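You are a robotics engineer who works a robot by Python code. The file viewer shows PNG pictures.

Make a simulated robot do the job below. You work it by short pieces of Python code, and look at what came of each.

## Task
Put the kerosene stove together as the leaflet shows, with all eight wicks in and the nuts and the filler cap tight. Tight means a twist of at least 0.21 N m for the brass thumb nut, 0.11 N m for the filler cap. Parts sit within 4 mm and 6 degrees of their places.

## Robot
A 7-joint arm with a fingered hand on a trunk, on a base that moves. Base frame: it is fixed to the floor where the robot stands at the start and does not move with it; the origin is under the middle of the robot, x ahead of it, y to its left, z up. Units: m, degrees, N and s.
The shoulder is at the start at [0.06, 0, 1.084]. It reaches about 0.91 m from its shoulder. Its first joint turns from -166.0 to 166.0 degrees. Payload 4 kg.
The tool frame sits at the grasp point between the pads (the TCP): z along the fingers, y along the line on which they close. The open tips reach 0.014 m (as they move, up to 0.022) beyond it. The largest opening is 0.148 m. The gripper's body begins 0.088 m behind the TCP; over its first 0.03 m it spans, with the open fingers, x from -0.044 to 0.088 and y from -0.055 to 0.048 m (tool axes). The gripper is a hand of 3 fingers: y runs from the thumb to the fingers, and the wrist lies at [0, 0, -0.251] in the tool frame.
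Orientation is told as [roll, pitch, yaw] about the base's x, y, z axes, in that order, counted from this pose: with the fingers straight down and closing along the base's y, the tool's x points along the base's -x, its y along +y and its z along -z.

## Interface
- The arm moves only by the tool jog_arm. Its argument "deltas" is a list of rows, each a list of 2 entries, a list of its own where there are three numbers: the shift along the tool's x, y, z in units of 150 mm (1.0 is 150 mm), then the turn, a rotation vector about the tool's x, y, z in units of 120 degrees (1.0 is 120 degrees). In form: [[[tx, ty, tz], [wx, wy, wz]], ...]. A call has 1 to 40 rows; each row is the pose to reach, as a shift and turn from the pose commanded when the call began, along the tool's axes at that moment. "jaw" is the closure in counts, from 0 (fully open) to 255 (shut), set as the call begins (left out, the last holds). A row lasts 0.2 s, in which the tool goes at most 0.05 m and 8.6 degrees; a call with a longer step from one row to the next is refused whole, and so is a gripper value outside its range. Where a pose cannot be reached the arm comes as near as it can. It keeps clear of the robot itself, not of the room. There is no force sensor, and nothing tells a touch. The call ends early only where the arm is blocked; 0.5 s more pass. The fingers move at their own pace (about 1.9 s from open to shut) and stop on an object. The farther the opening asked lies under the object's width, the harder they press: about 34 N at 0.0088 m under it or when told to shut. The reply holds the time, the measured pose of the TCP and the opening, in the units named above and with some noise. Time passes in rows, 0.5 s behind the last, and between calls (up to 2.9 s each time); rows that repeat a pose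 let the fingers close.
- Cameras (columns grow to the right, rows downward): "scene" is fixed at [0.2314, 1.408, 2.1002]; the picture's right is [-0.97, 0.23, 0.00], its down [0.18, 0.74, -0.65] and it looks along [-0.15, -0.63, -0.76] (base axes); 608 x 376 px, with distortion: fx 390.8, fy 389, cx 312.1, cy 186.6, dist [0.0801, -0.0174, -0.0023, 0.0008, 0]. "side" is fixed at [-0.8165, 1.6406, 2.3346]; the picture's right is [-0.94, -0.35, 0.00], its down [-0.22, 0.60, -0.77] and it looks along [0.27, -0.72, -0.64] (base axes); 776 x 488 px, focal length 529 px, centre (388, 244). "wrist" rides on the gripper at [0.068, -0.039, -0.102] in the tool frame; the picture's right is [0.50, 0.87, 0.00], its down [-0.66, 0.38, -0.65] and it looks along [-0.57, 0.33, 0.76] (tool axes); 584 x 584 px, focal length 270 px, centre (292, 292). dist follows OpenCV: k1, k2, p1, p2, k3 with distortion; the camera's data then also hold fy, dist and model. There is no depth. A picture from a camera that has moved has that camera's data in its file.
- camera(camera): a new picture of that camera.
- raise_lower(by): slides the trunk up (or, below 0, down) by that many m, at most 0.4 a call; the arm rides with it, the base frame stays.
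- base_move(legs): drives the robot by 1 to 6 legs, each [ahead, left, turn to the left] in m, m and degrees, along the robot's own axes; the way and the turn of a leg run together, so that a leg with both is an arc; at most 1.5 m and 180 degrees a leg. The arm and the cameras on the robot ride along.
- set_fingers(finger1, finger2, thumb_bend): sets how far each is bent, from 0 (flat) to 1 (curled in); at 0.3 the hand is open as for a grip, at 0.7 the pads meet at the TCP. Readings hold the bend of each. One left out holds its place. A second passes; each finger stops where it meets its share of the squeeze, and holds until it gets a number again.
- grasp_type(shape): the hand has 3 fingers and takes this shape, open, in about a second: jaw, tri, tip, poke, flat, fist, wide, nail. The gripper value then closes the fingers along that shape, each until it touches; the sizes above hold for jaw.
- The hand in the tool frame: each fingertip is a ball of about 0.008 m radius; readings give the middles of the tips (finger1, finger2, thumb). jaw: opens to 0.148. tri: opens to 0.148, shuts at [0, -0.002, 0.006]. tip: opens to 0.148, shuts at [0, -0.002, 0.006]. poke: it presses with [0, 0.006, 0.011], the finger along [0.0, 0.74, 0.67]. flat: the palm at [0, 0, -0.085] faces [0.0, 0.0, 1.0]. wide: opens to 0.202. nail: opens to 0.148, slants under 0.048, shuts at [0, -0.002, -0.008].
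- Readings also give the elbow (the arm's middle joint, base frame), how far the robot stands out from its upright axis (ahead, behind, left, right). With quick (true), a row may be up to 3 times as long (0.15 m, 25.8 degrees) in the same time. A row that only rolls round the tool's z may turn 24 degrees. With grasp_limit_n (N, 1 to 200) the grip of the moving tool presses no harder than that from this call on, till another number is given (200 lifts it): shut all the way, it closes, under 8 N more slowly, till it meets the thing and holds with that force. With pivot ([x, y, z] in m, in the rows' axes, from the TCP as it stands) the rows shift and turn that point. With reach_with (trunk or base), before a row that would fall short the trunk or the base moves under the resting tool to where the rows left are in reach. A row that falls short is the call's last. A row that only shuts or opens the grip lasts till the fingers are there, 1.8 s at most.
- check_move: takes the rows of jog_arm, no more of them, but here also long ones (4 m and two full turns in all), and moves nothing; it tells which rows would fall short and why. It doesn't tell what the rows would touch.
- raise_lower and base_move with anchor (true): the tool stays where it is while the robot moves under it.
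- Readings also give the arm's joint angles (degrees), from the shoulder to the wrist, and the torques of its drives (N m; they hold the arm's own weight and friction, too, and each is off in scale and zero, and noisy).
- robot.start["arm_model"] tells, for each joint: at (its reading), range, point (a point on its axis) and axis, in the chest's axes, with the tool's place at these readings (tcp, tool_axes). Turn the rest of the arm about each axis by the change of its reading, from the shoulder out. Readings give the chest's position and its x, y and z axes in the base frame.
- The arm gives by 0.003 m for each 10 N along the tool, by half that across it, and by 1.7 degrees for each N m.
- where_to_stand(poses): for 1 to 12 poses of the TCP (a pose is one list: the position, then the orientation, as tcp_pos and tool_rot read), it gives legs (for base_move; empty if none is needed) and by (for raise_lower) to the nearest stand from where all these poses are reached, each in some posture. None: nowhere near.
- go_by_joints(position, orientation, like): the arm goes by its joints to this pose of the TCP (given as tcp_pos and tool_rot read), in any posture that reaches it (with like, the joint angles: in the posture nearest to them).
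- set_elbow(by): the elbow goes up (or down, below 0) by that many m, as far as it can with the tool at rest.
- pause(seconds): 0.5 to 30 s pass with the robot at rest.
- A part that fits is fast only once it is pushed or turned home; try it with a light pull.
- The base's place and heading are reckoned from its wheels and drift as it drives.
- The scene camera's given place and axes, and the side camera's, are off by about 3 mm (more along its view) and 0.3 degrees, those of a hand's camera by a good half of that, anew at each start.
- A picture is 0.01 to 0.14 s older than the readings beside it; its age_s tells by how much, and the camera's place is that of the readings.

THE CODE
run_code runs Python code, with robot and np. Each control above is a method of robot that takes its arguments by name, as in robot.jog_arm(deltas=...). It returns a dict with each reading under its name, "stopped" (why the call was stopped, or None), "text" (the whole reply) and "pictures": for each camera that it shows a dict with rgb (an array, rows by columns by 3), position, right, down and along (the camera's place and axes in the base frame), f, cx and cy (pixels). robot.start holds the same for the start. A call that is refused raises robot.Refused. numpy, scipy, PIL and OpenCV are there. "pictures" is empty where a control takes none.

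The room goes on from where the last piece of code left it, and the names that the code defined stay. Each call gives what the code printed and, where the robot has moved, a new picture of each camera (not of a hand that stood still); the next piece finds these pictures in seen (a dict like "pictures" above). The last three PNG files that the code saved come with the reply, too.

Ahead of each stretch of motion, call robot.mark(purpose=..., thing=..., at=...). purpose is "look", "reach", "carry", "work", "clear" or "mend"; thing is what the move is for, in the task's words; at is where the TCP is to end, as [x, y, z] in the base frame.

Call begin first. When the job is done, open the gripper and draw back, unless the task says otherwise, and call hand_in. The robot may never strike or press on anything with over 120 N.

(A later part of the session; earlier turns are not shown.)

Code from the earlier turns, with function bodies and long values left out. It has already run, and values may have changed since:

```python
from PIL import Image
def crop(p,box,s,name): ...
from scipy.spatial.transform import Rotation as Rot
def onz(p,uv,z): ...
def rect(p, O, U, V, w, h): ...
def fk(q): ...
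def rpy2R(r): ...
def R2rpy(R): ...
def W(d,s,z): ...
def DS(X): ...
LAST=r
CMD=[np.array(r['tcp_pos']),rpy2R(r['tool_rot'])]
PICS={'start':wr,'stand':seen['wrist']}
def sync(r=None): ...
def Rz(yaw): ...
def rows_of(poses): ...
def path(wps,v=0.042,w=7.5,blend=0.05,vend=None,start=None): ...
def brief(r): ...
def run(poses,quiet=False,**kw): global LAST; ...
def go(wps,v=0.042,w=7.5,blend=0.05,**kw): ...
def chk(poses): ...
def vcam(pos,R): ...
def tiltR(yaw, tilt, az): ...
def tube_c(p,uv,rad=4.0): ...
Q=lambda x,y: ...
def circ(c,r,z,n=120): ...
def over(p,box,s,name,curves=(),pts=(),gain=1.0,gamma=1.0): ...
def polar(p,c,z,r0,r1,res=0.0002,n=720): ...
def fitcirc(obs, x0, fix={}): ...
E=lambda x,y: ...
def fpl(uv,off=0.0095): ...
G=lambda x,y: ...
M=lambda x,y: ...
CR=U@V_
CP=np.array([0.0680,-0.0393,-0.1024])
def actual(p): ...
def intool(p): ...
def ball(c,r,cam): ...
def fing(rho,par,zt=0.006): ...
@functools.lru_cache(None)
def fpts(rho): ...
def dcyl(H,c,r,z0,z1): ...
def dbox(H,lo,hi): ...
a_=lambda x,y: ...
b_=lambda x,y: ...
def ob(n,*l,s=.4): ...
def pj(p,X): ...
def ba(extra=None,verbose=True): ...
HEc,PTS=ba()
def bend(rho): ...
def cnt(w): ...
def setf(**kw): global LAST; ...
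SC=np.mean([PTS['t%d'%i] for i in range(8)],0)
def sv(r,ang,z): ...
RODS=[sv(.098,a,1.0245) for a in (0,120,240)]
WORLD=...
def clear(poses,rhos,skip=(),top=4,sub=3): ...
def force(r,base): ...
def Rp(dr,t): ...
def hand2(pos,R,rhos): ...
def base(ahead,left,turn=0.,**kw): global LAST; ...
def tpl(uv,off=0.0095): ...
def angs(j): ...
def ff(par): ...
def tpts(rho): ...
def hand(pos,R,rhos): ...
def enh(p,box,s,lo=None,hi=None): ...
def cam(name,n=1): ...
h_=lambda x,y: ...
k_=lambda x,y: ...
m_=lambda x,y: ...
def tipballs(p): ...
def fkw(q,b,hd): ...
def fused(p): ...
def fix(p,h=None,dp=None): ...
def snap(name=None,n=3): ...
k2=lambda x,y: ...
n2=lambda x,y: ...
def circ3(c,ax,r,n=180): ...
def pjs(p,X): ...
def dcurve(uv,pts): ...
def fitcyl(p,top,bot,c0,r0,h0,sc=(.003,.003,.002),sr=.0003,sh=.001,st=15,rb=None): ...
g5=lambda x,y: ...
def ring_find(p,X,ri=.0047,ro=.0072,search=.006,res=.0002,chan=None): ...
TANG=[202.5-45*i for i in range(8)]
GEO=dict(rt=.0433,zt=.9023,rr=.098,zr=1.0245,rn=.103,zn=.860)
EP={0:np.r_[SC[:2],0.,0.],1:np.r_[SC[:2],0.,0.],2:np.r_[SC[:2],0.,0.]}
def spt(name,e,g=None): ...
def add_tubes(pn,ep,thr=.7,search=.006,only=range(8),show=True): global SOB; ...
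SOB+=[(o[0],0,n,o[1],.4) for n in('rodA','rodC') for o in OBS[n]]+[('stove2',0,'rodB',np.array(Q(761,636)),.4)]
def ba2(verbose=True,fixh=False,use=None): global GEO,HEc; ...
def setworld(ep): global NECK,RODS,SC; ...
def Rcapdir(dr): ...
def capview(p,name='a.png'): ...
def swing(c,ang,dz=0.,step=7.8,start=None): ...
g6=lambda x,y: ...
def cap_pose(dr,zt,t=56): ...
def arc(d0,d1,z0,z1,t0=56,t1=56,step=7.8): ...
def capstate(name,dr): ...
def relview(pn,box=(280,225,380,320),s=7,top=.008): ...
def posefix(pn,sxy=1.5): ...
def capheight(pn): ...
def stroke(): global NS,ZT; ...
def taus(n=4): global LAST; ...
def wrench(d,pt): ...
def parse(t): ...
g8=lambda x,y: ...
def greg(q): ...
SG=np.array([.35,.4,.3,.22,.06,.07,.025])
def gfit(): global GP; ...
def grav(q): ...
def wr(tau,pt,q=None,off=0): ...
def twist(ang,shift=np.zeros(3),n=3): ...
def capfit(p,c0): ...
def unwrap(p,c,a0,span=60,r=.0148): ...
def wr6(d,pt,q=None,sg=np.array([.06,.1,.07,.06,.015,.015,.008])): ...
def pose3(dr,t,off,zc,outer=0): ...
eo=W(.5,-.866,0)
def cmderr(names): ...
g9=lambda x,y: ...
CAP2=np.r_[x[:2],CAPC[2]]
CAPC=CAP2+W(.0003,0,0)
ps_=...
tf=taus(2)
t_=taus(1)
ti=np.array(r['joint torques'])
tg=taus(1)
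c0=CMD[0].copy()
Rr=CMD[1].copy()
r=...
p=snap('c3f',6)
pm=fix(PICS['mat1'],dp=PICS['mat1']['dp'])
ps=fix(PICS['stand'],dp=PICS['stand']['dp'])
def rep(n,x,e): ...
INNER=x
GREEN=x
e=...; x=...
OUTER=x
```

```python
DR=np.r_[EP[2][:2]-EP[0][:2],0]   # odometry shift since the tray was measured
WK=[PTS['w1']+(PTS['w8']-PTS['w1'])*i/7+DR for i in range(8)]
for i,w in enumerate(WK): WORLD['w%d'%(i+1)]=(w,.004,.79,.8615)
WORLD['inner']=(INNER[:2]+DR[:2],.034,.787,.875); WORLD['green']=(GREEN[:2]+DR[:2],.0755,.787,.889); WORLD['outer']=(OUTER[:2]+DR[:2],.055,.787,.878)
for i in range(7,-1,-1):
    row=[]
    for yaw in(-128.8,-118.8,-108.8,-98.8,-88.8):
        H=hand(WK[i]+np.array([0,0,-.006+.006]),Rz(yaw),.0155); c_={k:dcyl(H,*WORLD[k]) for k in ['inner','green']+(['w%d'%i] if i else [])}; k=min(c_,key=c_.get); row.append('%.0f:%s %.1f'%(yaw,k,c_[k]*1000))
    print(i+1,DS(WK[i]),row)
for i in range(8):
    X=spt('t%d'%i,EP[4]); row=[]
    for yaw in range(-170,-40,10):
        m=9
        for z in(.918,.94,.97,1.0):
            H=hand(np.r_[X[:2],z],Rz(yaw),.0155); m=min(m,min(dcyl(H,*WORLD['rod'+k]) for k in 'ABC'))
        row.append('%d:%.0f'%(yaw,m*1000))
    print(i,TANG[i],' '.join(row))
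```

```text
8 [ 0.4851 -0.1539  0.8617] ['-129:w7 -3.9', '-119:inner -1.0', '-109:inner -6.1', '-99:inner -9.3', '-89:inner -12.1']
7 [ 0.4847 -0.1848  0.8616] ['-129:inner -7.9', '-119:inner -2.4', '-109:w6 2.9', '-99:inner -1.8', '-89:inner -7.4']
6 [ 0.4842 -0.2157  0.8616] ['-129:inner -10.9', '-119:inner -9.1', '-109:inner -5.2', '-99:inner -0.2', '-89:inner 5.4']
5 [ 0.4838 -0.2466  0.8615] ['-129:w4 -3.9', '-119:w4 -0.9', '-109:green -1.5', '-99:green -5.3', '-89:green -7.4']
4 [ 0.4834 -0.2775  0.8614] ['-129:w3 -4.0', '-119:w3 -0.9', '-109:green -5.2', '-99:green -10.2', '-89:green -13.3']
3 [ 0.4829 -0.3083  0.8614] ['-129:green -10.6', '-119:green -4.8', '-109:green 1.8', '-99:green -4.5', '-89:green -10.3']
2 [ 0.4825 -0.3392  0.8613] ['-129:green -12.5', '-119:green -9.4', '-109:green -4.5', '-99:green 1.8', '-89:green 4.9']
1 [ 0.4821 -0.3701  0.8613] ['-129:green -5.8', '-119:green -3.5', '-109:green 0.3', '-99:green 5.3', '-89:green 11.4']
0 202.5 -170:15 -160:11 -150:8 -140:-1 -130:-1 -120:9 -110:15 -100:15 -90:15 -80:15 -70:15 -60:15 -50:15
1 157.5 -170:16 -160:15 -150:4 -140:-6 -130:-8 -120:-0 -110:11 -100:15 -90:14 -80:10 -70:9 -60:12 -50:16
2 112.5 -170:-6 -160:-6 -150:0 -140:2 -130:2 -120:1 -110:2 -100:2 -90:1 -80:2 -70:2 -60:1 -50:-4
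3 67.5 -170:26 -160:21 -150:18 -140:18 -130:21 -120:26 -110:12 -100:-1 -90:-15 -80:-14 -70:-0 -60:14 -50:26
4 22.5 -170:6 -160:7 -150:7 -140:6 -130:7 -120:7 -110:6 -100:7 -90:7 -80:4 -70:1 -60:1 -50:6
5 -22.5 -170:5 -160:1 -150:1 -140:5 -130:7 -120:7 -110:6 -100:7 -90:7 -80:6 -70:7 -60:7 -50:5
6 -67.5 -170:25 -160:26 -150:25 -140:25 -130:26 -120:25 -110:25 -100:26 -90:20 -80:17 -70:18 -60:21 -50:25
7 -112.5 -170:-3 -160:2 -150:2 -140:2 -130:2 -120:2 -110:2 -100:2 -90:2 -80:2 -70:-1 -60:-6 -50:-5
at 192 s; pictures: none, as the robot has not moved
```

```python
def pickopt(i,present,rho=.0148,depth=.0055):
    out=[]
    for tilt in(0,3,6):
        best=(-9,0)
        for yaw in np.arange(-168.8,-48,2.5):
            R=tiltR(yaw,tilt,-18.8); H=hand(WK[i]-np.array([0,0,depth])-R[:,2]*.006,R,rho)
            m=min(dcyl(H,*WORLD[k]) for k in ['inner','green']+['w%d'%(j+1) for j in present if abs(j-i)==1])
            if m>best[0]: best=(m,yaw)
        out.append((tilt,round(float(best[1]),1),round(float(best[0])*1000,1)))
    return out
for i in range(7,-1,-1): print(i+1,'from left',pickopt(i,range(i)),'| from right',pickopt(i,range(i+1,8)))
```

```text
8 from left [(0, -118.8, -0.7), (3, -118.8, -0.5), (6, -116.3, 0.2)] | from right [(0, -138.8, 9.1), (3, -136.3, 9.8), (6, -136.3, 10.6)]
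7 from left [(0, -108.8, 3.0), (3, -106.3, 3.1), (6, -106.3, 3.8)] | from right [(0, -108.8, 2.5), (3, -111.3, 2.5), (6, -111.3, 3.2)]
6 from left [(0, -78.8, 10.5), (3, -78.8, 11.0), (6, -78.8, 11.6)] | from right [(0, -58.8, -0.4), (3, -101.3, -0.2), (6, -56.3, 0.2)]
5 from left [(0, -166.3, 1.6), (3, -168.8, 2.3), (6, -48.8, 4.1)] | from right [(0, -146.3, 11.2), (3, -146.3, 11.9), (6, -143.8, 12.5)]
4 from left [(0, -116.3, -0.3), (3, -116.3, 0.2), (6, -113.8, 1.0)] | from right [(0, -126.3, 5.4), (3, -126.3, 6.9), (6, -126.3, 8.3)]
3 from left [(0, -108.8, 1.9), (3, -108.8, 2.9), (6, -106.3, 3.7)] | from right [(0, -108.8, 1.9), (3, -108.8, 2.3), (6, -111.3, 3.1)]
2 from left [(0, -91.3, 6.7), (3, -91.3, 8.2), (6, -91.3, 9.5)] | from right [(0, -101.3, -0.2), (3, -103.8, 0.5), (6, -106.3, 1.2)]
1 from left [(0, -76.3, 18.6), (3, -78.8, 20.0), (6, -78.8, 21.8)] | from right [(0, -168.8, 2.3), (3, -168.8, 4.1), (6, -166.3, 5.0)]
at 192 s; pictures: none, as the robot has not moved
```

```python
WY={6:-108.8,7:-136.,5:-81.,2:-108.8,3:-126.3,4:-140.,1:-93.,0:-88.}
hov=WK[6]+np.array([0,0,.05])
ps_=path([(W(.67,.24,.96),tiltR(145,10,100)),(W(.57,.05,.98),Rz(-160)),(hov+W(0,.03,.03),Rz(-112)),(hov,Rz(-108.8))],blend=.06); clear(ps_,.025); chk(ps_)
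robot.mark(purpose="reach",thing="wick",at=list(WK[6]))
r=run(ps_,jaw=cnt(.0136),grasp_limit_n=12); print(r['fingertips'],DS(r['elbow']))
p=snap('w7a',5); print(DS(p['tcp']-CMD[0]))
def wick_outline(X,p,L=.047,r=.004,ax=np.array([0,0,1.])):
    v=np.cross(ax,X-p['position']); v/=np.linalg.norm(v); return [circ3(X,ax,r*.72),np.array([X+v*r-ax*.002,X+v*r-ax*L]),np.array([X-v*r-ax*.002,X-v*r-ax*L])]
_=over(p,(180,110,420,420),3.5,'a.png',sum([wick_outline(w,p) for w in WK],[]))
```

```text
clear [('inner', np.float64(0.025)), ('plate', np.float64(0.029)), ('wall', np.float64(0.0365)), ('w8', np.float64(0.037))]
every row is in reach
fingertips at the last pose, as now bent (base frame): [[0.422, -0.31, 0.905], [0.406, -0.362, 0.905], [0.37, -0.321, 0.905]]
t 196.9 stopped None tcp [0.3999, -0.3311, 0.9109] ds [ 0.4853 -0.1846  0.9109] rot [0.0, 0.3, -108.8] w 0.0116 bend [0.66, 0.66, 0.67]
   q [39.0, 22.6, -6.6, 114.0, 4.0, 43.8, -48.1] tau [-0.15, -12.76, -0.1, -5.2, 0.06, 0.06, 0.01] err_mm [ 0.7  0.  -0.7] trunk [-0.51, 0.08]
[[0.0128, 0.0072, 0.0057], [-0.0123, 0.0075, 0.0056], [0.0002, -0.0136, 0.0062]] [ 0.3171 -0.0002  1.3701]
[ 0.0002  0.0002 -0.0004]
at 197 s; pictures: scene, wrist, side, a.png
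```

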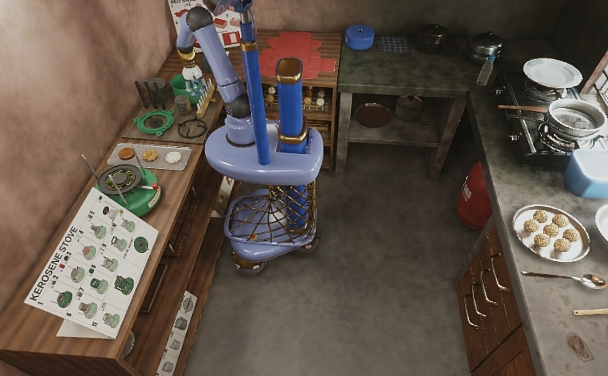

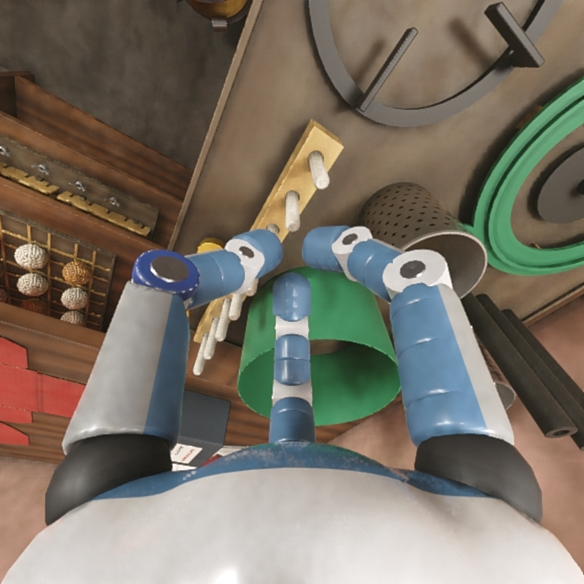

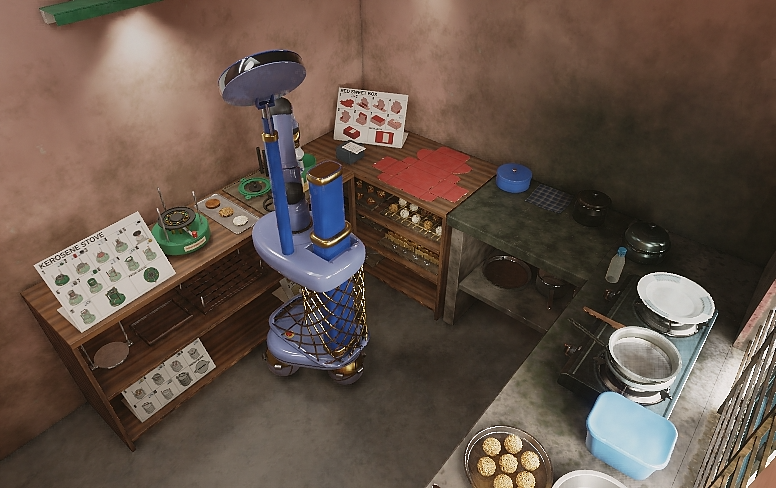

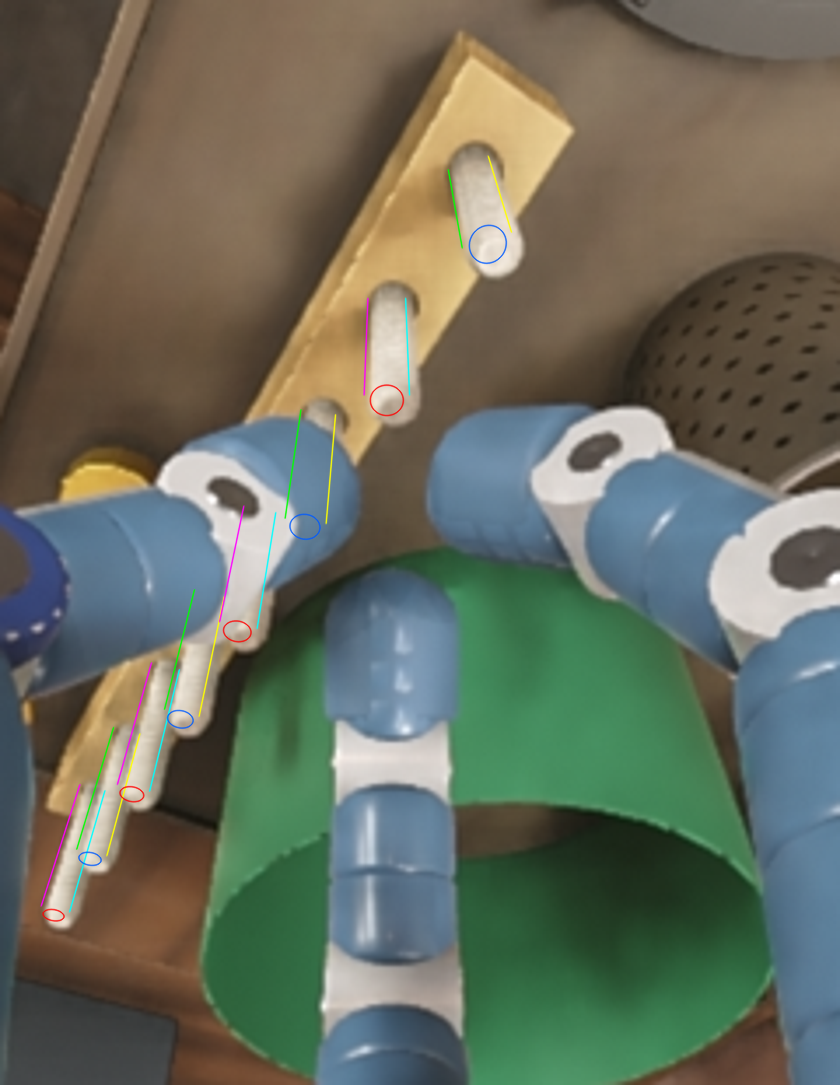

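```python
crop(p,(275,110,355,240),8,'a.png')
w_=lambda x,y:(180+x/3.5,110+y/3.5)
for n,uv in[('c1',w_(468,52)),('c2',w_(575,128)),('c3',w_(46,808)),('w8',w_(497,254)),('w3',w_(142,797)),('w2',w_(98,863)),('w1',w_(60,919))]:
    print(n,DS(onz(p,uv,PTS[n][2])-PTS[n])*1000)
print(DS(DR))
```

```text
c1 [ 0.1391 -0.6464  0.    ]
c2 [ 0.1407 -0.871   0.    ]
c3 [-0.4095 -1.4363  0.    ]
w8 [ 0.1103 -1.1436  0.    ]
w3 [ 0.3816 -0.2248  0.    ]
w2 [ 0.5954 -1.7936  0.    ]
w1 [ 0.2102 -1.6302  0.    ]
[-0.002  -0.0007  0.    ]
at 197 s; pictures: a.png
```

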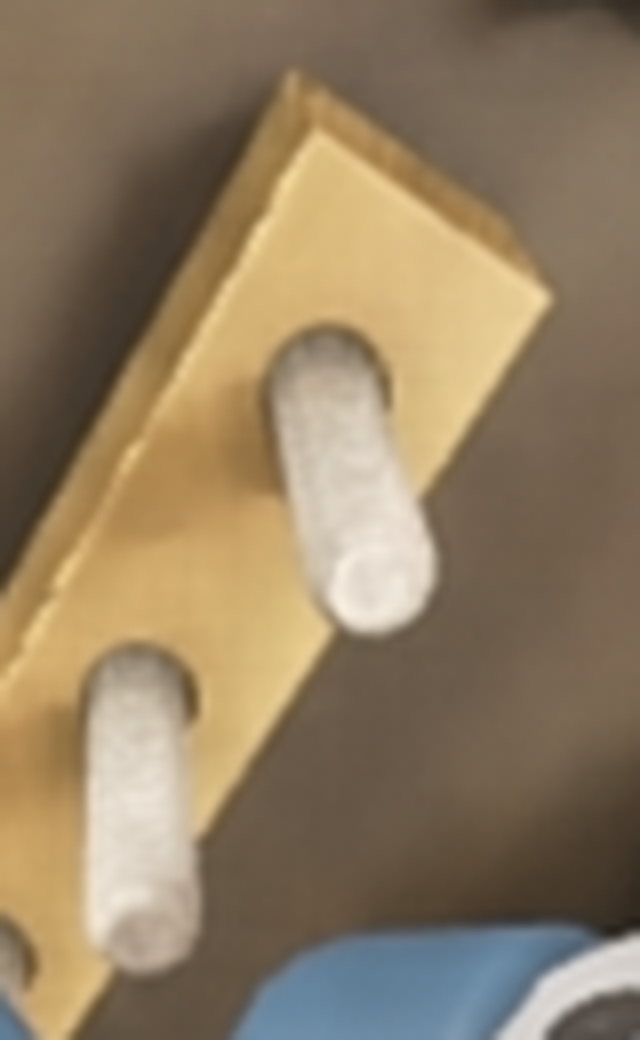

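```python
DR=W(.0002,-.001,0); WK=[PTS['w1']+(PTS['w8']-PTS['w1'])*i/7+DR for i in range(8)]
X=onz(p,(292.75,227.25),.8616); print(DS(X),DS(WK[6]))
WORLD['inner']=(INNER[:2]+DR[:2],.034,.787,.875); WORLD['green']=(GREEN[:2]+DR[:2],.0755,.787,.889); WORLD['outer']=(OUTER[:2]+DR[:2],.055,.787,.878)
for i,w in enumerate(WK): WORLD['w%d'%(i+1)]=(w,.004,.79,.8615)
g=(X+WK[6])/2; R=Rz(-108.8)
r=run([(g+np.array([0,0,z]),R) for z in(.038,.022,.009,.002,0)])
pa=snap('w7b',3)
r=run([(g,R)]*2,jaw=255); print(r['fingertips'])
pb=snap('w7c',3)
robot.mark(purpose="carry",thing="wick",at=list(spt('t4',EP[4])+np.array([0,0,.02])))
r=run([(g+np.array([0,0,z]),R) for z in(.005,.016,.032,.055,.08,.095)]); print(r['fingertips'])
pc=snap('w7d',5)
Image.fromarray(np.hstack([over(q,(245,160,345,320),5,None) for q in(pa,pb,pc)])).save('a.png')
```

```text
[ 0.4868 -0.1858  0.8616] [ 0.4868 -0.1851  0.8616]
t 198.3 stopped None tcp [0.4011, -0.3321, 0.8612] ds [ 0.4867 -0.1851  0.8612] rot [0.0, 0.2, -108.8] w 0.0116 bend [0.66, 0.66, 0.67]
   q [39.5, 28.7, -5.9, 115.5, 4.9, 36.0, -48.8] tau [-0.1, -13.91, -0.03, -4.15, 0.04, -0.1, 0.01] err_mm [ 0.   0.3 -0.4] trunk [-0.51, 0.08]
t 199.6 stopped None tcp [0.4011, -0.332, 0.8614] ds [ 0.4867 -0.185   0.8614] rot [0.0, 0.2, -108.8] w 0.004 bend [0.69, 0.69, 0.69]
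   q [39.5, 28.7, -5.9, 115.6, 4.9, 36.0, -48.7] tau [0.0, -13.86, -0.05, -4.34, 0.02, -0.02, -0.03] err_mm [ 0.   0.4 -0.2] trunk [-0.51, 0.08]
[[0.0093, 0.0058, 0.006], [-0.0084, 0.0049, 0.0058], [0.0008, -0.0083, 0.005]]
t 201.2 stopped None tcp [0.4016, -0.3316, 0.9569] ds [ 0.487  -0.1845  0.9569] rot [0.1, 0.0, -108.9] w 0.004 bend [0.69, 0.69, 0.69]
   q [38.2, 18.0, -7.1, 111.3, 2.9, 50.9, -46.9] tau [0.23, -11.79, -0.08, -5.68, 0.02, 0.06, -0.02] err_mm [0.5 0.8 0.3] trunk [-0.51, 0.08]
[[0.0093, 0.0058, 0.006], [-0.0084, 0.0049, 0.0058], [0.0008, -0.0083, 0.005]]
at 201 s; pictures: scene, wrist, side, a.png
```

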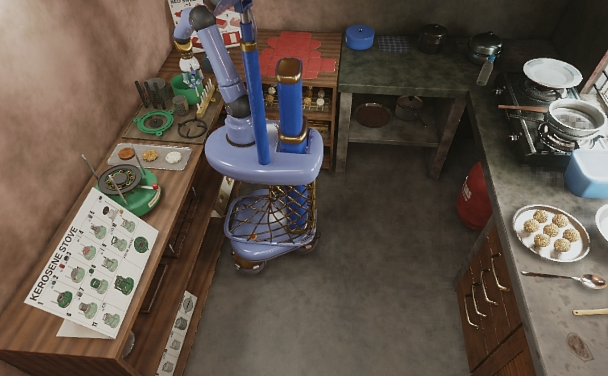

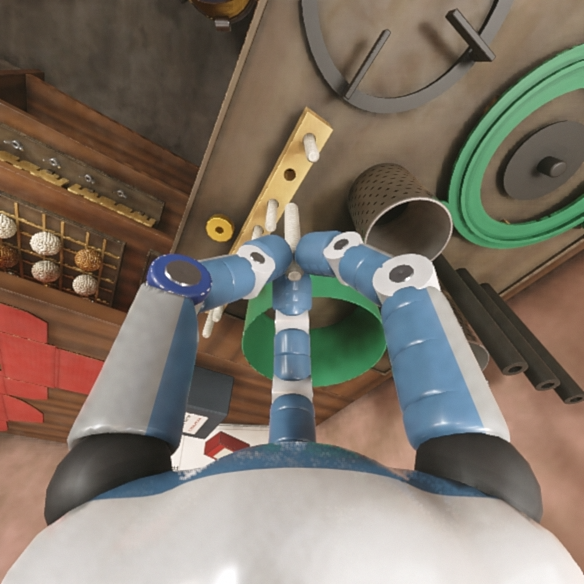

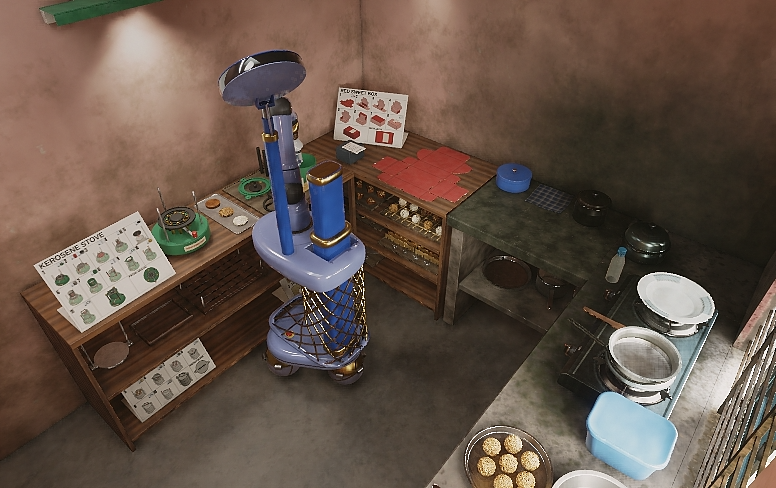

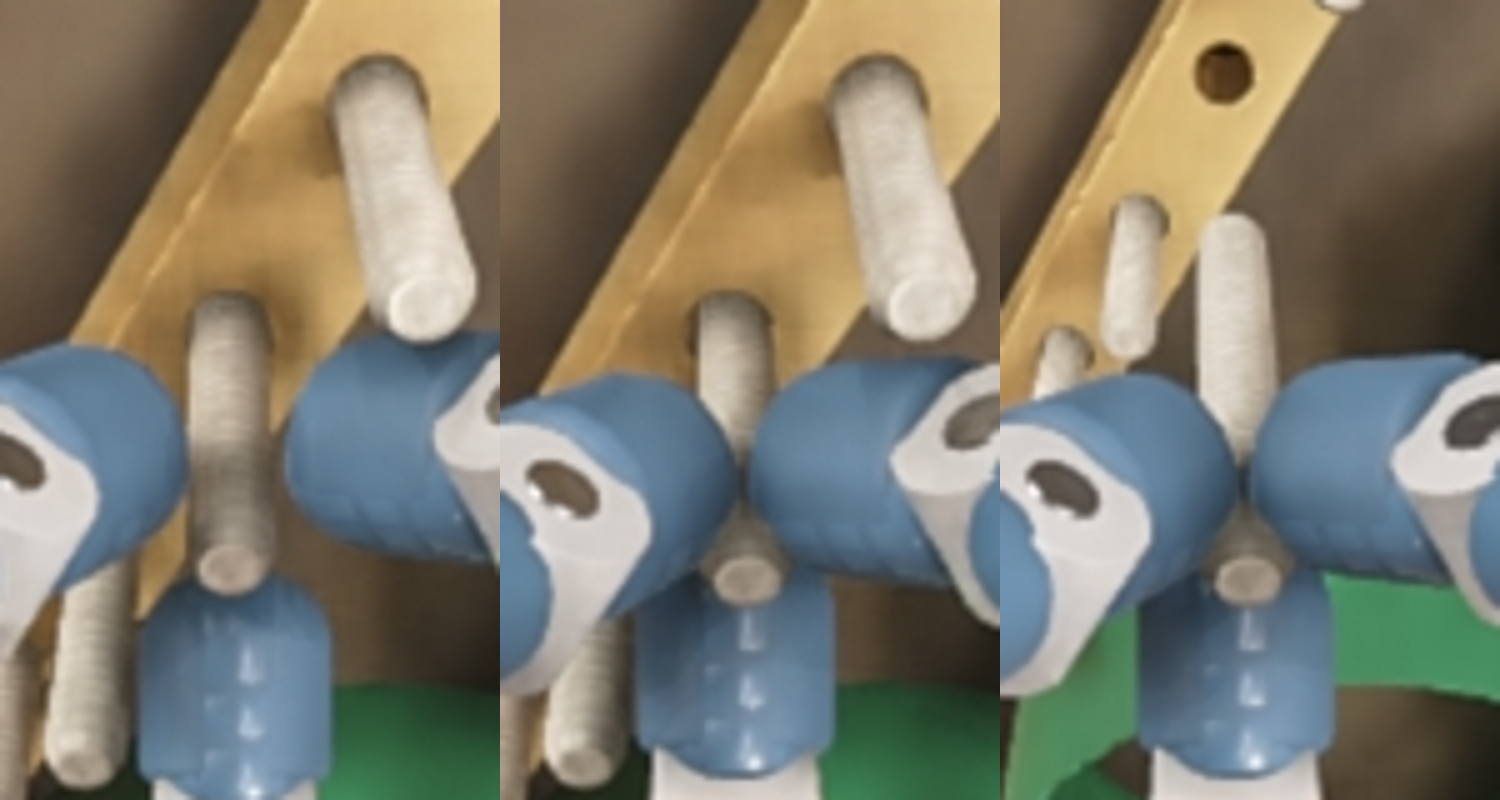

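```python
def toolcam(p=None):
    Mx=Rot.from_rotvec(HEc[3:]).as_matrix()@CR; d=dict(position=CP+HEc[:3],right=Mx[0],down=Mx[1],along=Mx[2],f=270.,cx=292.,cy=292.)
    if p is not None: d['rgb']=p['rgb']; d['rgbf']=p['rgbf']
    return d
tcam=toolcam()
zt=pa['tcp'][2]-.8616; print('top z in tool',zt)
up=onz(tcam,(245+232/5,160+569/5),zt); tp_=onz(tcam,(294.7,275.7),zt); print('upright',up,'gripped top',tp_)
def wick_sil(top,bot,cam):
    ax=(bot-top)/np.linalg.norm(bot-top); P_=np.vstack([circ3(bot,ax,.0026,40),circ3(bot-ax*.003,ax,.004,40)]); uv=pjs(cam,P_); return uv[:,1].min(),pjs(cam,[bot-ax*.004])[0,0]
for L in(.066,.068,.07,.072,.074): print(L,wick_sil(tp_,np.r_[up[:2],zt+L],tcam))
crop(pc,(272,192,312,290),11,'a.png')
g_=pc['rgbf']; print(g_[198:208,291].mean(1).round(),g_[215,280:304].mean(1).round(),g_[230,280:304].mean(1).round())
```

```text
top z in tool -0.0006076797367194908
upright [ 0.0001  0.0002 -0.0006] gripped top [-0.0001  0.0021 -0.0006]
0.066 (np.float64(209.15137015710908), np.float64(291.47794402380447))
0.068 (np.float64(207.83037660025917), np.float64(291.47079011809524))
0.07 (np.float64(206.53240116113676), np.float64(291.46400039729326))
0.072 (np.float64(205.25683549994665), np.float64(291.45754565213684))
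0.074 (np.float64(204.00309377356172), np.float64(291.4513997892402))
[161. 116.  86.  76. 116. 198. 209. 199. 198. 197.] [166. 126.  83.  85. 145. 208. 212. 212. 215. 217. 213. 211. 210. 208. 205. 192. 178. 170. 146.  94.  79.  81.  81.  79.] [ 71.  72.  70.  78. 142. 208. 210. 214. 220. 220. 215. 211. 204. 196. 190. 186. 180. 165. 157. 148.  98.  80.  81.  82.]
at 201 s; pictures: a.png
```

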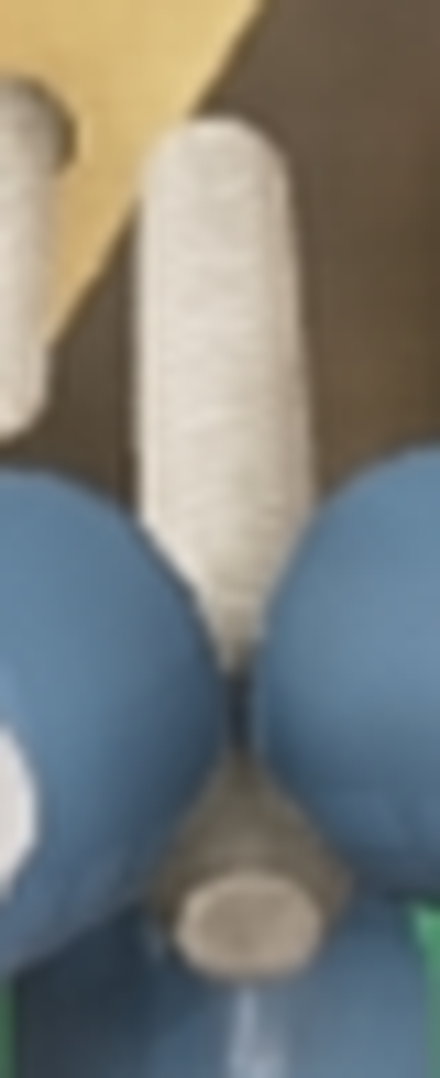

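```python
WL=.074
def wick_inhand(p,zt):
    """top and bottom centres of the held wick in the tool frame"""
    tcm=toolcam(p); g=p['rgbf']; lum=g.mean(2); sat=g[...,0]-g[...,2]
    return tcm
def path_clear_wick(poses,bot_t,skip=()):
    m=9;who=None
    for pos,R in poses:
        Hh=np.c_[np.linspace([0,0,0],bot_t,12)@R.T+pos,np.full(12,.0045)]
        for k,v in WORLD.items():
            if k in skip: continue
            d=dcyl(Hh,*v)
            if d<m: m,who=d,k
    print('wick clear',who,round(m,4))
def upright(R,top_t,bot_t):
    a=R@(bot_t-top_t); a/=np.linalg.norm(a); return Rot.from_rotvec(np.cross(a,[0,0,-1.])).as_matrix()@R
TY={0:-105,1:-100,2:-105,3:-120,4:-112,5:-110,6:-110,7:-110}
top_t=tp_.copy(); bot_t=np.r_[up[:2],zt+WL]
ti=4; X=spt('t%d'%ti,EP[4]); R=upright(Rz(TY[ti]),top_t,bot_t); hov=X+np.array([0,0,.016])-R@bot_t
def to_stove(hov,R): return [(W(.62,.12,1.02),R),(W(.672,.31,1.025),R),(hov+np.array([0,0,.022]),R),(hov,R)]
ps_=path(to_stove(hov,R),blend=.06); clear(ps_,.011); path_clear_wick(ps_[2:],bot_t); chk(ps_); print(len(ps_))
r=run(ps_)
p=snap('t4a',5); add_tubes('t4a',4,thr=.55,search=.007)
_=over(p,(200,110,400,300),5.5,'a.png',[circ(spt('t%d'%i,EP[4]),.0072,X[2]) for i in range(8)])
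```

```text
clear [('rodA', np.float64(0.0283)), ('rodC', np.float64(0.0478)), ('rodB', np.float64(0.0643)), ('plate', np.float64(0.0695))]
wick clear plate 0.006
every row is in reach
fingertips at the last pose, as now bent (base frame): [[0.776, 0.198, 0.988], [0.769, 0.182, 0.988], [0.759, 0.195, 0.988]]
18
t 205.3 stopped None tcp [0.7675, 0.1932, 0.9937] ds [0.6643 0.4302 0.9937] rot [1.4, 0.0, -112.1] w 0.0042 bend [0.69, 0.69, 0.69]
   q [-27.3, 41.5, 14.0, 66.4, -10.6, 72.2, 44.0] tau [0.47, -18.64, 1.45, -6.09, 0.11, -0.12, -0.06] err_mm [0.3 1.3 0.8] trunk [-0.51, 0.08]
t4a [(0, 0.84, [4.2, -0.4]), (1, 0.76, [4.9, -0.2]), (2, 0.94, [5.4, -0.8]), (3, 0.92, [5.6, -1.5]), (4, 0.74, [5.3, -1.7]), (5, 0.36, [4.3, -1.7]), (6, 0.65, [3.3, -1.5]), (7, 0.81, [3.8, -1.0])]
at 205 s; pictures: scene, wrist, side, a.png
```

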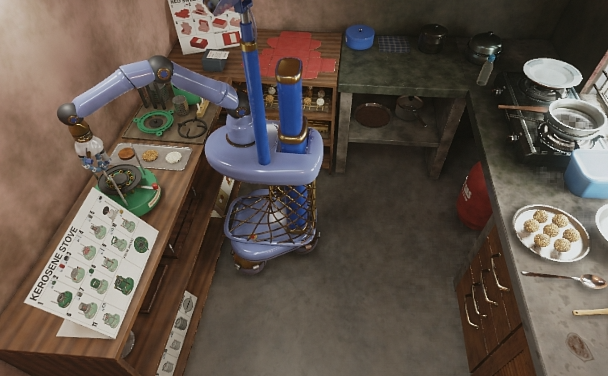

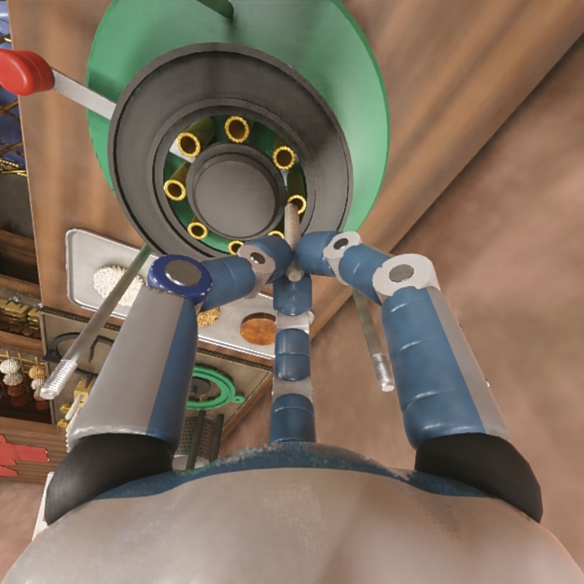

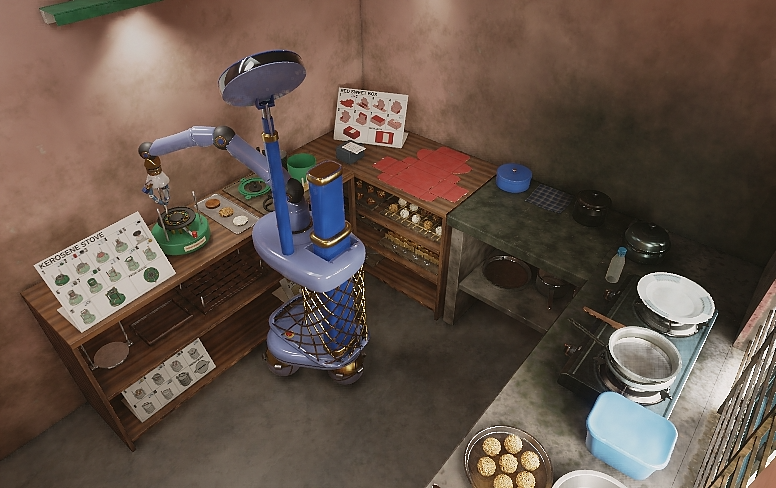

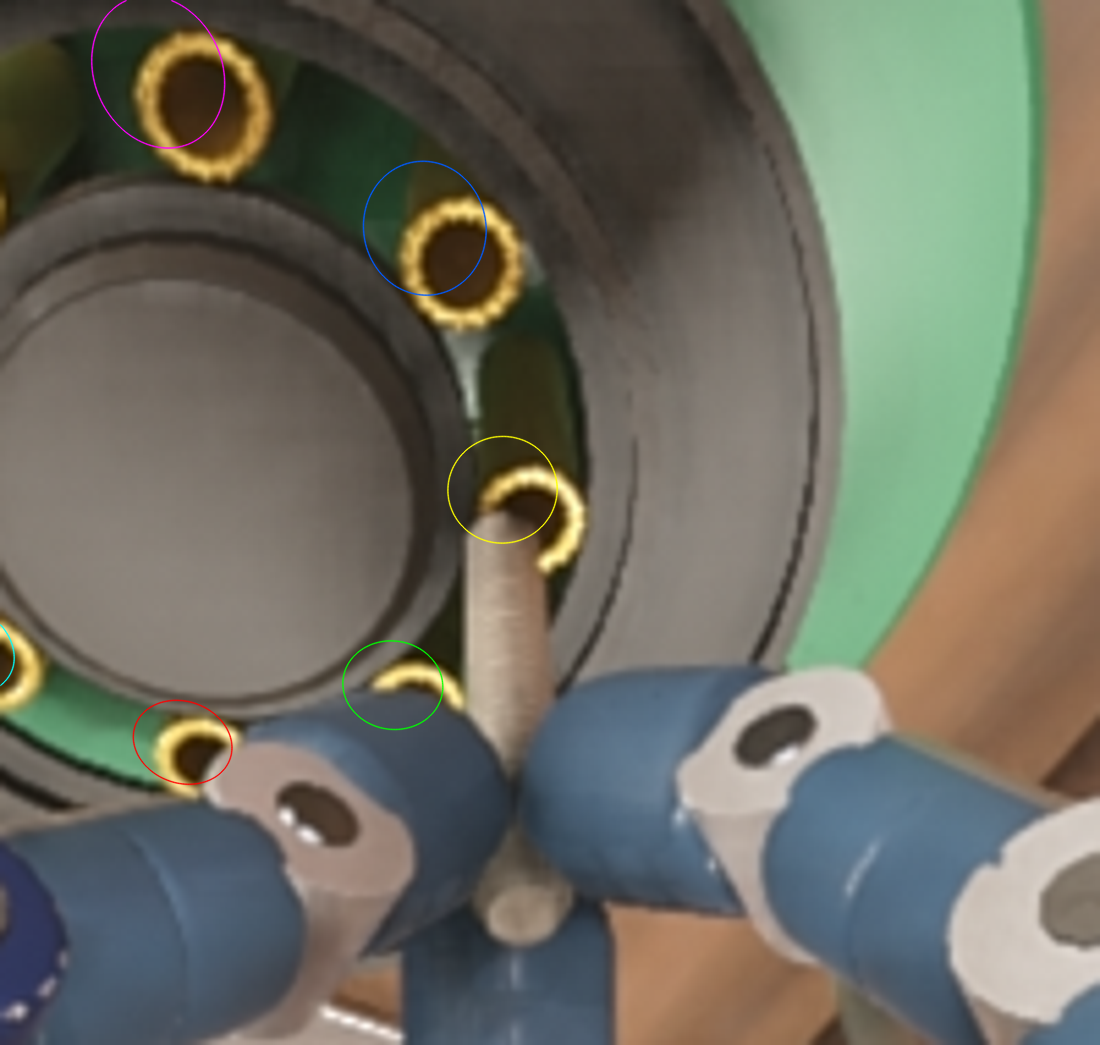

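```python
import inspect
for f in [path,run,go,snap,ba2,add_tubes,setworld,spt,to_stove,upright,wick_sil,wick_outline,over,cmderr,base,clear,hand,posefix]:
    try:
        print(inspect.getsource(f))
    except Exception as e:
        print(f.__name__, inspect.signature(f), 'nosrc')
print(EP); print(GEO)
```

```text
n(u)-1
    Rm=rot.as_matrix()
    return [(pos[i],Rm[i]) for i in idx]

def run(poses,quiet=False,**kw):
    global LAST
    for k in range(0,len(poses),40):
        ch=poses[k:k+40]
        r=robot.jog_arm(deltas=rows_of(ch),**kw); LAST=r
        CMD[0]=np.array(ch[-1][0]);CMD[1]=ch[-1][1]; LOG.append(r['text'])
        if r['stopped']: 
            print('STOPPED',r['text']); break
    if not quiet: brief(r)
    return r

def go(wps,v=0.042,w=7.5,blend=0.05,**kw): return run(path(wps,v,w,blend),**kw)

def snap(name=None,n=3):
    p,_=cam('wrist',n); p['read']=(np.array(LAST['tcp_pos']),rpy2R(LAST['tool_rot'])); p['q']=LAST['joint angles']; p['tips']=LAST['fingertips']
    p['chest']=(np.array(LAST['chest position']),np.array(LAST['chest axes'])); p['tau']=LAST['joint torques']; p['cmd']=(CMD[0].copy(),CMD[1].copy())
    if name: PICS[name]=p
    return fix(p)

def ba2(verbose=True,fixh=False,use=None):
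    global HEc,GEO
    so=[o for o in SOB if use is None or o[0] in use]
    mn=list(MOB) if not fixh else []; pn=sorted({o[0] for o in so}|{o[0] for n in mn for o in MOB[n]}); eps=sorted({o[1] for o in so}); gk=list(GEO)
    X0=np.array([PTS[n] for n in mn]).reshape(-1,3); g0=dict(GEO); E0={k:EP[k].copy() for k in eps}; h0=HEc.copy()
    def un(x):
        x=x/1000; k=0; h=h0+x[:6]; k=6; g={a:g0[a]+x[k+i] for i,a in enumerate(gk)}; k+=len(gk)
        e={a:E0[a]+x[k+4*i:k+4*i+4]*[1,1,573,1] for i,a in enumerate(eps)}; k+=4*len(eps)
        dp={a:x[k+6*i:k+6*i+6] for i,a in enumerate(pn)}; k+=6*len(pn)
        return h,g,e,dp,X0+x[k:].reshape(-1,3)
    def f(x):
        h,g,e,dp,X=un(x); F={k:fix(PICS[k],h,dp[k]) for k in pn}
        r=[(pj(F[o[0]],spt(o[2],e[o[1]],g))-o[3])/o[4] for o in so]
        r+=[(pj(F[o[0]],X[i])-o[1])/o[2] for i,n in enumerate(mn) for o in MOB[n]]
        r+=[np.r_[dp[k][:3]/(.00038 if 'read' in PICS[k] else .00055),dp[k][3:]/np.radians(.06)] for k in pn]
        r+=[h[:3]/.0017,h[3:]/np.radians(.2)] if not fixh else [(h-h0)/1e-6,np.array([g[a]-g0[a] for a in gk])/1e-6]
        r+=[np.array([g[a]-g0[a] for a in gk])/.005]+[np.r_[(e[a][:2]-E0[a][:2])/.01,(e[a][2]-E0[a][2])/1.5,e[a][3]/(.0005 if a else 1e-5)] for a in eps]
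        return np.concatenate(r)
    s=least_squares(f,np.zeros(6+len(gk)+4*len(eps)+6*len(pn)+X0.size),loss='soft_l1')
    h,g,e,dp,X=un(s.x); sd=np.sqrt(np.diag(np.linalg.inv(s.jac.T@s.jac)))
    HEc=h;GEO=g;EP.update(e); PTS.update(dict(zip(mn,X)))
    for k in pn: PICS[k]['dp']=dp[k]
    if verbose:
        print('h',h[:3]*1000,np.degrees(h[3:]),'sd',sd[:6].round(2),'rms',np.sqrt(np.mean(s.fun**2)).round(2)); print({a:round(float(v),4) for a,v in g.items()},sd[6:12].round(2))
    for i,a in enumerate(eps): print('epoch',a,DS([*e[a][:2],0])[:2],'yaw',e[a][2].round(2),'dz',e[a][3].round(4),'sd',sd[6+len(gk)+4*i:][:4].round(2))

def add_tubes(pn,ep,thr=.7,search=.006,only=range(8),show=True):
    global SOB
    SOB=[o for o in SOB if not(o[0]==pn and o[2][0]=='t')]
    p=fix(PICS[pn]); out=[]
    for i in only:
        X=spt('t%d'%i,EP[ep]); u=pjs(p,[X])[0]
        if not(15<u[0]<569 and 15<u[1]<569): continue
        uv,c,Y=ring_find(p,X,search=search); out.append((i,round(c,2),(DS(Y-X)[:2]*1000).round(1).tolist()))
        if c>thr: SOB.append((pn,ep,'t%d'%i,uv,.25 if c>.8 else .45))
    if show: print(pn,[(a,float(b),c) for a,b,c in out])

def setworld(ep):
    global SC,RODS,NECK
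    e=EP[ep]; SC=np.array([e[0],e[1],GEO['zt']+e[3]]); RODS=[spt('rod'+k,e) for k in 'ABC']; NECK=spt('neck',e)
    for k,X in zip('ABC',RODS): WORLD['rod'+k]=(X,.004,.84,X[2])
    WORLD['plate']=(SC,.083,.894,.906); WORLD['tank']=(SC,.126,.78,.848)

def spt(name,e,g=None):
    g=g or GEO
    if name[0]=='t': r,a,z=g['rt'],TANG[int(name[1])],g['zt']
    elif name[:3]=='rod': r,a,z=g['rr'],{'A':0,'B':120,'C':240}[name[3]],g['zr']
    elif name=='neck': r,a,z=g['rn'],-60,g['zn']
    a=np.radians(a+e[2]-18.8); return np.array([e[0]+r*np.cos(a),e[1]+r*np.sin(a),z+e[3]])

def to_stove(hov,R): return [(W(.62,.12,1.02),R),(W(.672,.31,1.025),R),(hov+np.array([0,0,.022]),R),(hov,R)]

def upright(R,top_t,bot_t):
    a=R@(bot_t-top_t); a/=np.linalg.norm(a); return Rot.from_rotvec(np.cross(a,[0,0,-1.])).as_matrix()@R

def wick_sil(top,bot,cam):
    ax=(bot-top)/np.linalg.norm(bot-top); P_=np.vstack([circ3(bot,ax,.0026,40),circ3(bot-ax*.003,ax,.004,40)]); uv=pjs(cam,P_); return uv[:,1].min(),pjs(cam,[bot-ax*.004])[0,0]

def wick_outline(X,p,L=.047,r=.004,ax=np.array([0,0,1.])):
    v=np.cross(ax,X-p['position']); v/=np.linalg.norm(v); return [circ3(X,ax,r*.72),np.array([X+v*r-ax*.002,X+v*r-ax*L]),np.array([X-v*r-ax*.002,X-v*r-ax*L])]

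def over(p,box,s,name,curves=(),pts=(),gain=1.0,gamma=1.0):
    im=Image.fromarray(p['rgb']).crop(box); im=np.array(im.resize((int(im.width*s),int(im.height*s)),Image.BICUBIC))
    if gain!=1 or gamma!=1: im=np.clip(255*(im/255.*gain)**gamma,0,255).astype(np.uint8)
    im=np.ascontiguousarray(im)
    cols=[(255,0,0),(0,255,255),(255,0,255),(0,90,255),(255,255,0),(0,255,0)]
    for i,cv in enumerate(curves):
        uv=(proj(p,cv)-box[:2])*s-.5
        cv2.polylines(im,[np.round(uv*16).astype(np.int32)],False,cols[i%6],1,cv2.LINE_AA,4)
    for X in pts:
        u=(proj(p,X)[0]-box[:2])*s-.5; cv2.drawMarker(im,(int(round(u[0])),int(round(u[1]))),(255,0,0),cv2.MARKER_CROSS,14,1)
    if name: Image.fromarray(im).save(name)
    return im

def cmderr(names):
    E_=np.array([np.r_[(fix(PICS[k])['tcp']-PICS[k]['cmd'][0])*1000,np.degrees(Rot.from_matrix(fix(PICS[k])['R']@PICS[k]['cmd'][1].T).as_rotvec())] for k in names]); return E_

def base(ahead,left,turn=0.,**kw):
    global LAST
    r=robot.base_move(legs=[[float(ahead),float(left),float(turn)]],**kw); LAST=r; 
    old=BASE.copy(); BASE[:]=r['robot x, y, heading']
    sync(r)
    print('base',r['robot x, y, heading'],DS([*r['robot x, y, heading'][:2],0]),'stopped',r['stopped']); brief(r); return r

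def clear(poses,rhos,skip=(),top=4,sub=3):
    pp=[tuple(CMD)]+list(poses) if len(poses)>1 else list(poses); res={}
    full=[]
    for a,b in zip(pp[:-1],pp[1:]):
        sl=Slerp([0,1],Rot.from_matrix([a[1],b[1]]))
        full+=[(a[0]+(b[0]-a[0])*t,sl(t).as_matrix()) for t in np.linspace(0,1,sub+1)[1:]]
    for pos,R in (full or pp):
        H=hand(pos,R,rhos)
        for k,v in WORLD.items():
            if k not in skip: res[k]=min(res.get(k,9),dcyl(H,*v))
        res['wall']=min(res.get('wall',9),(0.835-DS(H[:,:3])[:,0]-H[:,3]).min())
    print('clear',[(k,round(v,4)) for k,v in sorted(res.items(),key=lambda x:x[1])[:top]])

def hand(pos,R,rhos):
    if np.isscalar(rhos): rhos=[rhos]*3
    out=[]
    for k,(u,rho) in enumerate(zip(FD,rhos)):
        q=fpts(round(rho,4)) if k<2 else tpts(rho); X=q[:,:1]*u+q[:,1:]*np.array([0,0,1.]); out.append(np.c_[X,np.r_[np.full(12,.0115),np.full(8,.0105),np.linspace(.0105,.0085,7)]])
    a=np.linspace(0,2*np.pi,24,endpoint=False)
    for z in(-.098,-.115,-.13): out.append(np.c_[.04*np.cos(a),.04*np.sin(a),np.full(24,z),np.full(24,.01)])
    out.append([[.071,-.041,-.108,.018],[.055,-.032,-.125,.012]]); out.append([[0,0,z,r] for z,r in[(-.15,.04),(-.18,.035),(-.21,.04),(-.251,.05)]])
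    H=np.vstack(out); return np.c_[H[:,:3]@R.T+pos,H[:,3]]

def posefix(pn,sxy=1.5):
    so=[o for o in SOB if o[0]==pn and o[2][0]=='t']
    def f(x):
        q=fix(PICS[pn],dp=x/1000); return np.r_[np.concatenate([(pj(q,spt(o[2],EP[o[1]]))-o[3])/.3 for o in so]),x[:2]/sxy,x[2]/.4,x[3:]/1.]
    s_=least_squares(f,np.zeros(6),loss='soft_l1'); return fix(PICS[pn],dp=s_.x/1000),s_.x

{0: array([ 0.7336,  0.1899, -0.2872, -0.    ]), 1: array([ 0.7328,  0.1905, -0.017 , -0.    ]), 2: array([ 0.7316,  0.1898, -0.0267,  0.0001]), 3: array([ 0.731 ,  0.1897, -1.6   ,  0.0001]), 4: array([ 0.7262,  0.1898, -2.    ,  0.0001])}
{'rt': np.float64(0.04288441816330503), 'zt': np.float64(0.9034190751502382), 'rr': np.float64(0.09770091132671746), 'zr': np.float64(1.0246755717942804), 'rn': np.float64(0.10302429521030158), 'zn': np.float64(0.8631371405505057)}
at 205 s; pictures: none, as the robot has not moved
```

```python
print(sorted({(o[0],o[1]) for o in SOB}))
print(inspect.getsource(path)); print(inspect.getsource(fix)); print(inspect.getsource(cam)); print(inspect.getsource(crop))
EP[5]=EP[4].copy(); EP[5][:2]+=(W(.0046,-.0011,0)-W(0,0,0))[:2]; EP[5][2]-=1.3
SOB=[o for o in SOB if o[0]!='t4a']
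add_tubes('t4a',5,thr=.55,search=.003)
ba2(fixh=True,use=['t4a'])
p=fix(PICS['t4a'])
top=p['tcp']+p['R']@top_t; bot=p['tcp']+p['R']@bot_t
print('bot',DS(bot),'t4',DS(spt('t4',EP[5])), 'cmd',DS(CMD[0]), 'tcp',DS(p['tcp']))
over(p,(170,90,410,330),4,'a.png',curves=[circ(spt('t%d'%i,EP[5]),.005) for i in range(8)]+[circ3(bot,np.array([0,0,1.]),.004)],gamma=.8)
```

```text
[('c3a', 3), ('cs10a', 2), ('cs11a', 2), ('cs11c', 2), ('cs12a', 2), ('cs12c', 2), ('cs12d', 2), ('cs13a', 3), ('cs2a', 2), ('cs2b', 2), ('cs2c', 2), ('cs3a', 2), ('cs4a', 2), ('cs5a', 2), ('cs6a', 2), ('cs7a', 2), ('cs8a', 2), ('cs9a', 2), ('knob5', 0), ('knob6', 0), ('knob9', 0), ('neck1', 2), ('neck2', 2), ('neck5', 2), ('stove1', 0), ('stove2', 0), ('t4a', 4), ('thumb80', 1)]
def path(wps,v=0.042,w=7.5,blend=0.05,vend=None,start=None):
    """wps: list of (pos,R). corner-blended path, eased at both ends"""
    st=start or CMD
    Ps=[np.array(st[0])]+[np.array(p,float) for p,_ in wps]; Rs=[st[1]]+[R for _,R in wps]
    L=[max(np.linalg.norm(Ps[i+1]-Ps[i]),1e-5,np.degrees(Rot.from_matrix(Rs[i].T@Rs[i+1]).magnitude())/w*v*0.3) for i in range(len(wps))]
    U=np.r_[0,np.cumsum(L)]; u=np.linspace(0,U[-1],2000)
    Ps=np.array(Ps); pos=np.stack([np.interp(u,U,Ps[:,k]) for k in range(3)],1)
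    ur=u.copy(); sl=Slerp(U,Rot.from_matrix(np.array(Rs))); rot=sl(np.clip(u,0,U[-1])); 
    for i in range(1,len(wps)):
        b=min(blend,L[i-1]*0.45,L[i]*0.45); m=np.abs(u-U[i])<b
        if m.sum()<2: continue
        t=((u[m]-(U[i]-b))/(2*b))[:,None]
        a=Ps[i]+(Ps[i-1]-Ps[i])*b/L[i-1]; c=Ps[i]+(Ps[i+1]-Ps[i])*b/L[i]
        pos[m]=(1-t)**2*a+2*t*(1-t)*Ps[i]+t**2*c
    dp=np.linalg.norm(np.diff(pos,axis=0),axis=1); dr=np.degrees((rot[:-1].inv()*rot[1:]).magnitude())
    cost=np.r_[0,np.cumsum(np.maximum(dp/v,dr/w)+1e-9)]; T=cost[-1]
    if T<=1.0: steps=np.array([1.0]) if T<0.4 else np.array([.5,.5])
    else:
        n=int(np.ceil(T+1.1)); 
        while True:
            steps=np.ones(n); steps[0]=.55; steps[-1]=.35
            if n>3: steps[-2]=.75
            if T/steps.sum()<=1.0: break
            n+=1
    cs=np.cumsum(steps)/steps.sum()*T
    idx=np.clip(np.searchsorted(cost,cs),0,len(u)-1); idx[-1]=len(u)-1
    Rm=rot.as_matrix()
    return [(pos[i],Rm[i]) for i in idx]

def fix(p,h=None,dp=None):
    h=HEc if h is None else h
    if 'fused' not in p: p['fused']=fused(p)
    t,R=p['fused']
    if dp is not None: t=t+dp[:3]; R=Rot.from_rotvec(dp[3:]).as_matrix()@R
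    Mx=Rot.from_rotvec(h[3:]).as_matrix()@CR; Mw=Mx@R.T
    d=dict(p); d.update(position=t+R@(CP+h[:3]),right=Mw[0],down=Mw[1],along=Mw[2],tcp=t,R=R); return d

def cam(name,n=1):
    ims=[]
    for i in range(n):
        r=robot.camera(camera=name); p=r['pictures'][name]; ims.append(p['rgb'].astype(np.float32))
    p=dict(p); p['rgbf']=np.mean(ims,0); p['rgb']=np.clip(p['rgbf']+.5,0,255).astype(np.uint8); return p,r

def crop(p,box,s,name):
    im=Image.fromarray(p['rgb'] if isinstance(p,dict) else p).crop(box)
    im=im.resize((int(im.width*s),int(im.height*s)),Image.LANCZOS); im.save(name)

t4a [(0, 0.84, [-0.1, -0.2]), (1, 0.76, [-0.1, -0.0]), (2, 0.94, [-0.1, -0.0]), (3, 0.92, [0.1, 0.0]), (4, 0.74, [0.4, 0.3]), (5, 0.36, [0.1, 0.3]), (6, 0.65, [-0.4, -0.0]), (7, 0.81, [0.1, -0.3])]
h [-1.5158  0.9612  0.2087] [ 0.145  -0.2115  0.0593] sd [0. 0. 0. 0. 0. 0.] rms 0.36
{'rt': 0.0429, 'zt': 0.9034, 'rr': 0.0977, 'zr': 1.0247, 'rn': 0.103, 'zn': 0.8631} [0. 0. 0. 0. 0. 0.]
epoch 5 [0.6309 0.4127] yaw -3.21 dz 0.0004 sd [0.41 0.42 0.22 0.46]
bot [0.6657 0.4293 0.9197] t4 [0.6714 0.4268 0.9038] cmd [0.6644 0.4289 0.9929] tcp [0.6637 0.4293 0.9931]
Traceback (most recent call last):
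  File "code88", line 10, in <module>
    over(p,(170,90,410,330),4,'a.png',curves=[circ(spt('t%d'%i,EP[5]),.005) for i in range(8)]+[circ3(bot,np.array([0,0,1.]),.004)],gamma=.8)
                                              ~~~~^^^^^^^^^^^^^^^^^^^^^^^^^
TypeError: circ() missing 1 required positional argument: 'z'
at 205 s; pictures: none, as the robot has not moved
```

```python
Z=np.array([0,0,1.])
setworld(5); WORLD['plate']=(SC,.0835,.901,.909)
over(p,(170,90,410,330),4,'a.png',curves=[circ3(spt('t%d'%i,EP[5]),Z,.005) for i in range(8)]+[circ3(bot,Z,.004)],gamma=.8)
crop(p,(0,0,584,584),1.6,'b.png')
print(LAST['text'])
```

```text
clock: 205.3
tcp_pos: [0.7675, 0.1932, 0.9937]
tool_rot: [1.4, 0.0, -112.1]
width: 0.0042
shape: jaw
bend: [0.69, 0.69, 0.69]
fingertips: [[0.0093, 0.0058, 0.006], [-0.0084, 0.0049, 0.0058], [0.0008, -0.0083, 0.005]]
joint angles: [-27.3, 41.5, 14.0, 66.4, -10.6, 72.2, 44.0]
joint torques: [0.47, -18.64, 1.45, -6.09, 0.11, -0.12, -0.06]
elbow: [0.4634, 0.0809, 1.3038]
joints allow a turn about the tool's z of: [140.0, -240.0]
trunk travel left (down, up): [-0.51, 0.08]
robot x, y, heading: [0.1604, 0.0572, -18.7]
stands out: [0.579, 0.331, 0.423, 0.297]
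chest position: [0.1584, 0.0548, 1.0733]
chest axes: [[0.9459, -0.3244, 0.0], [0.3244, 0.9459, -0.0003], [0.0001, 0.0003, 1.0]]
at 205 s; pictures: a.png, b.png
```

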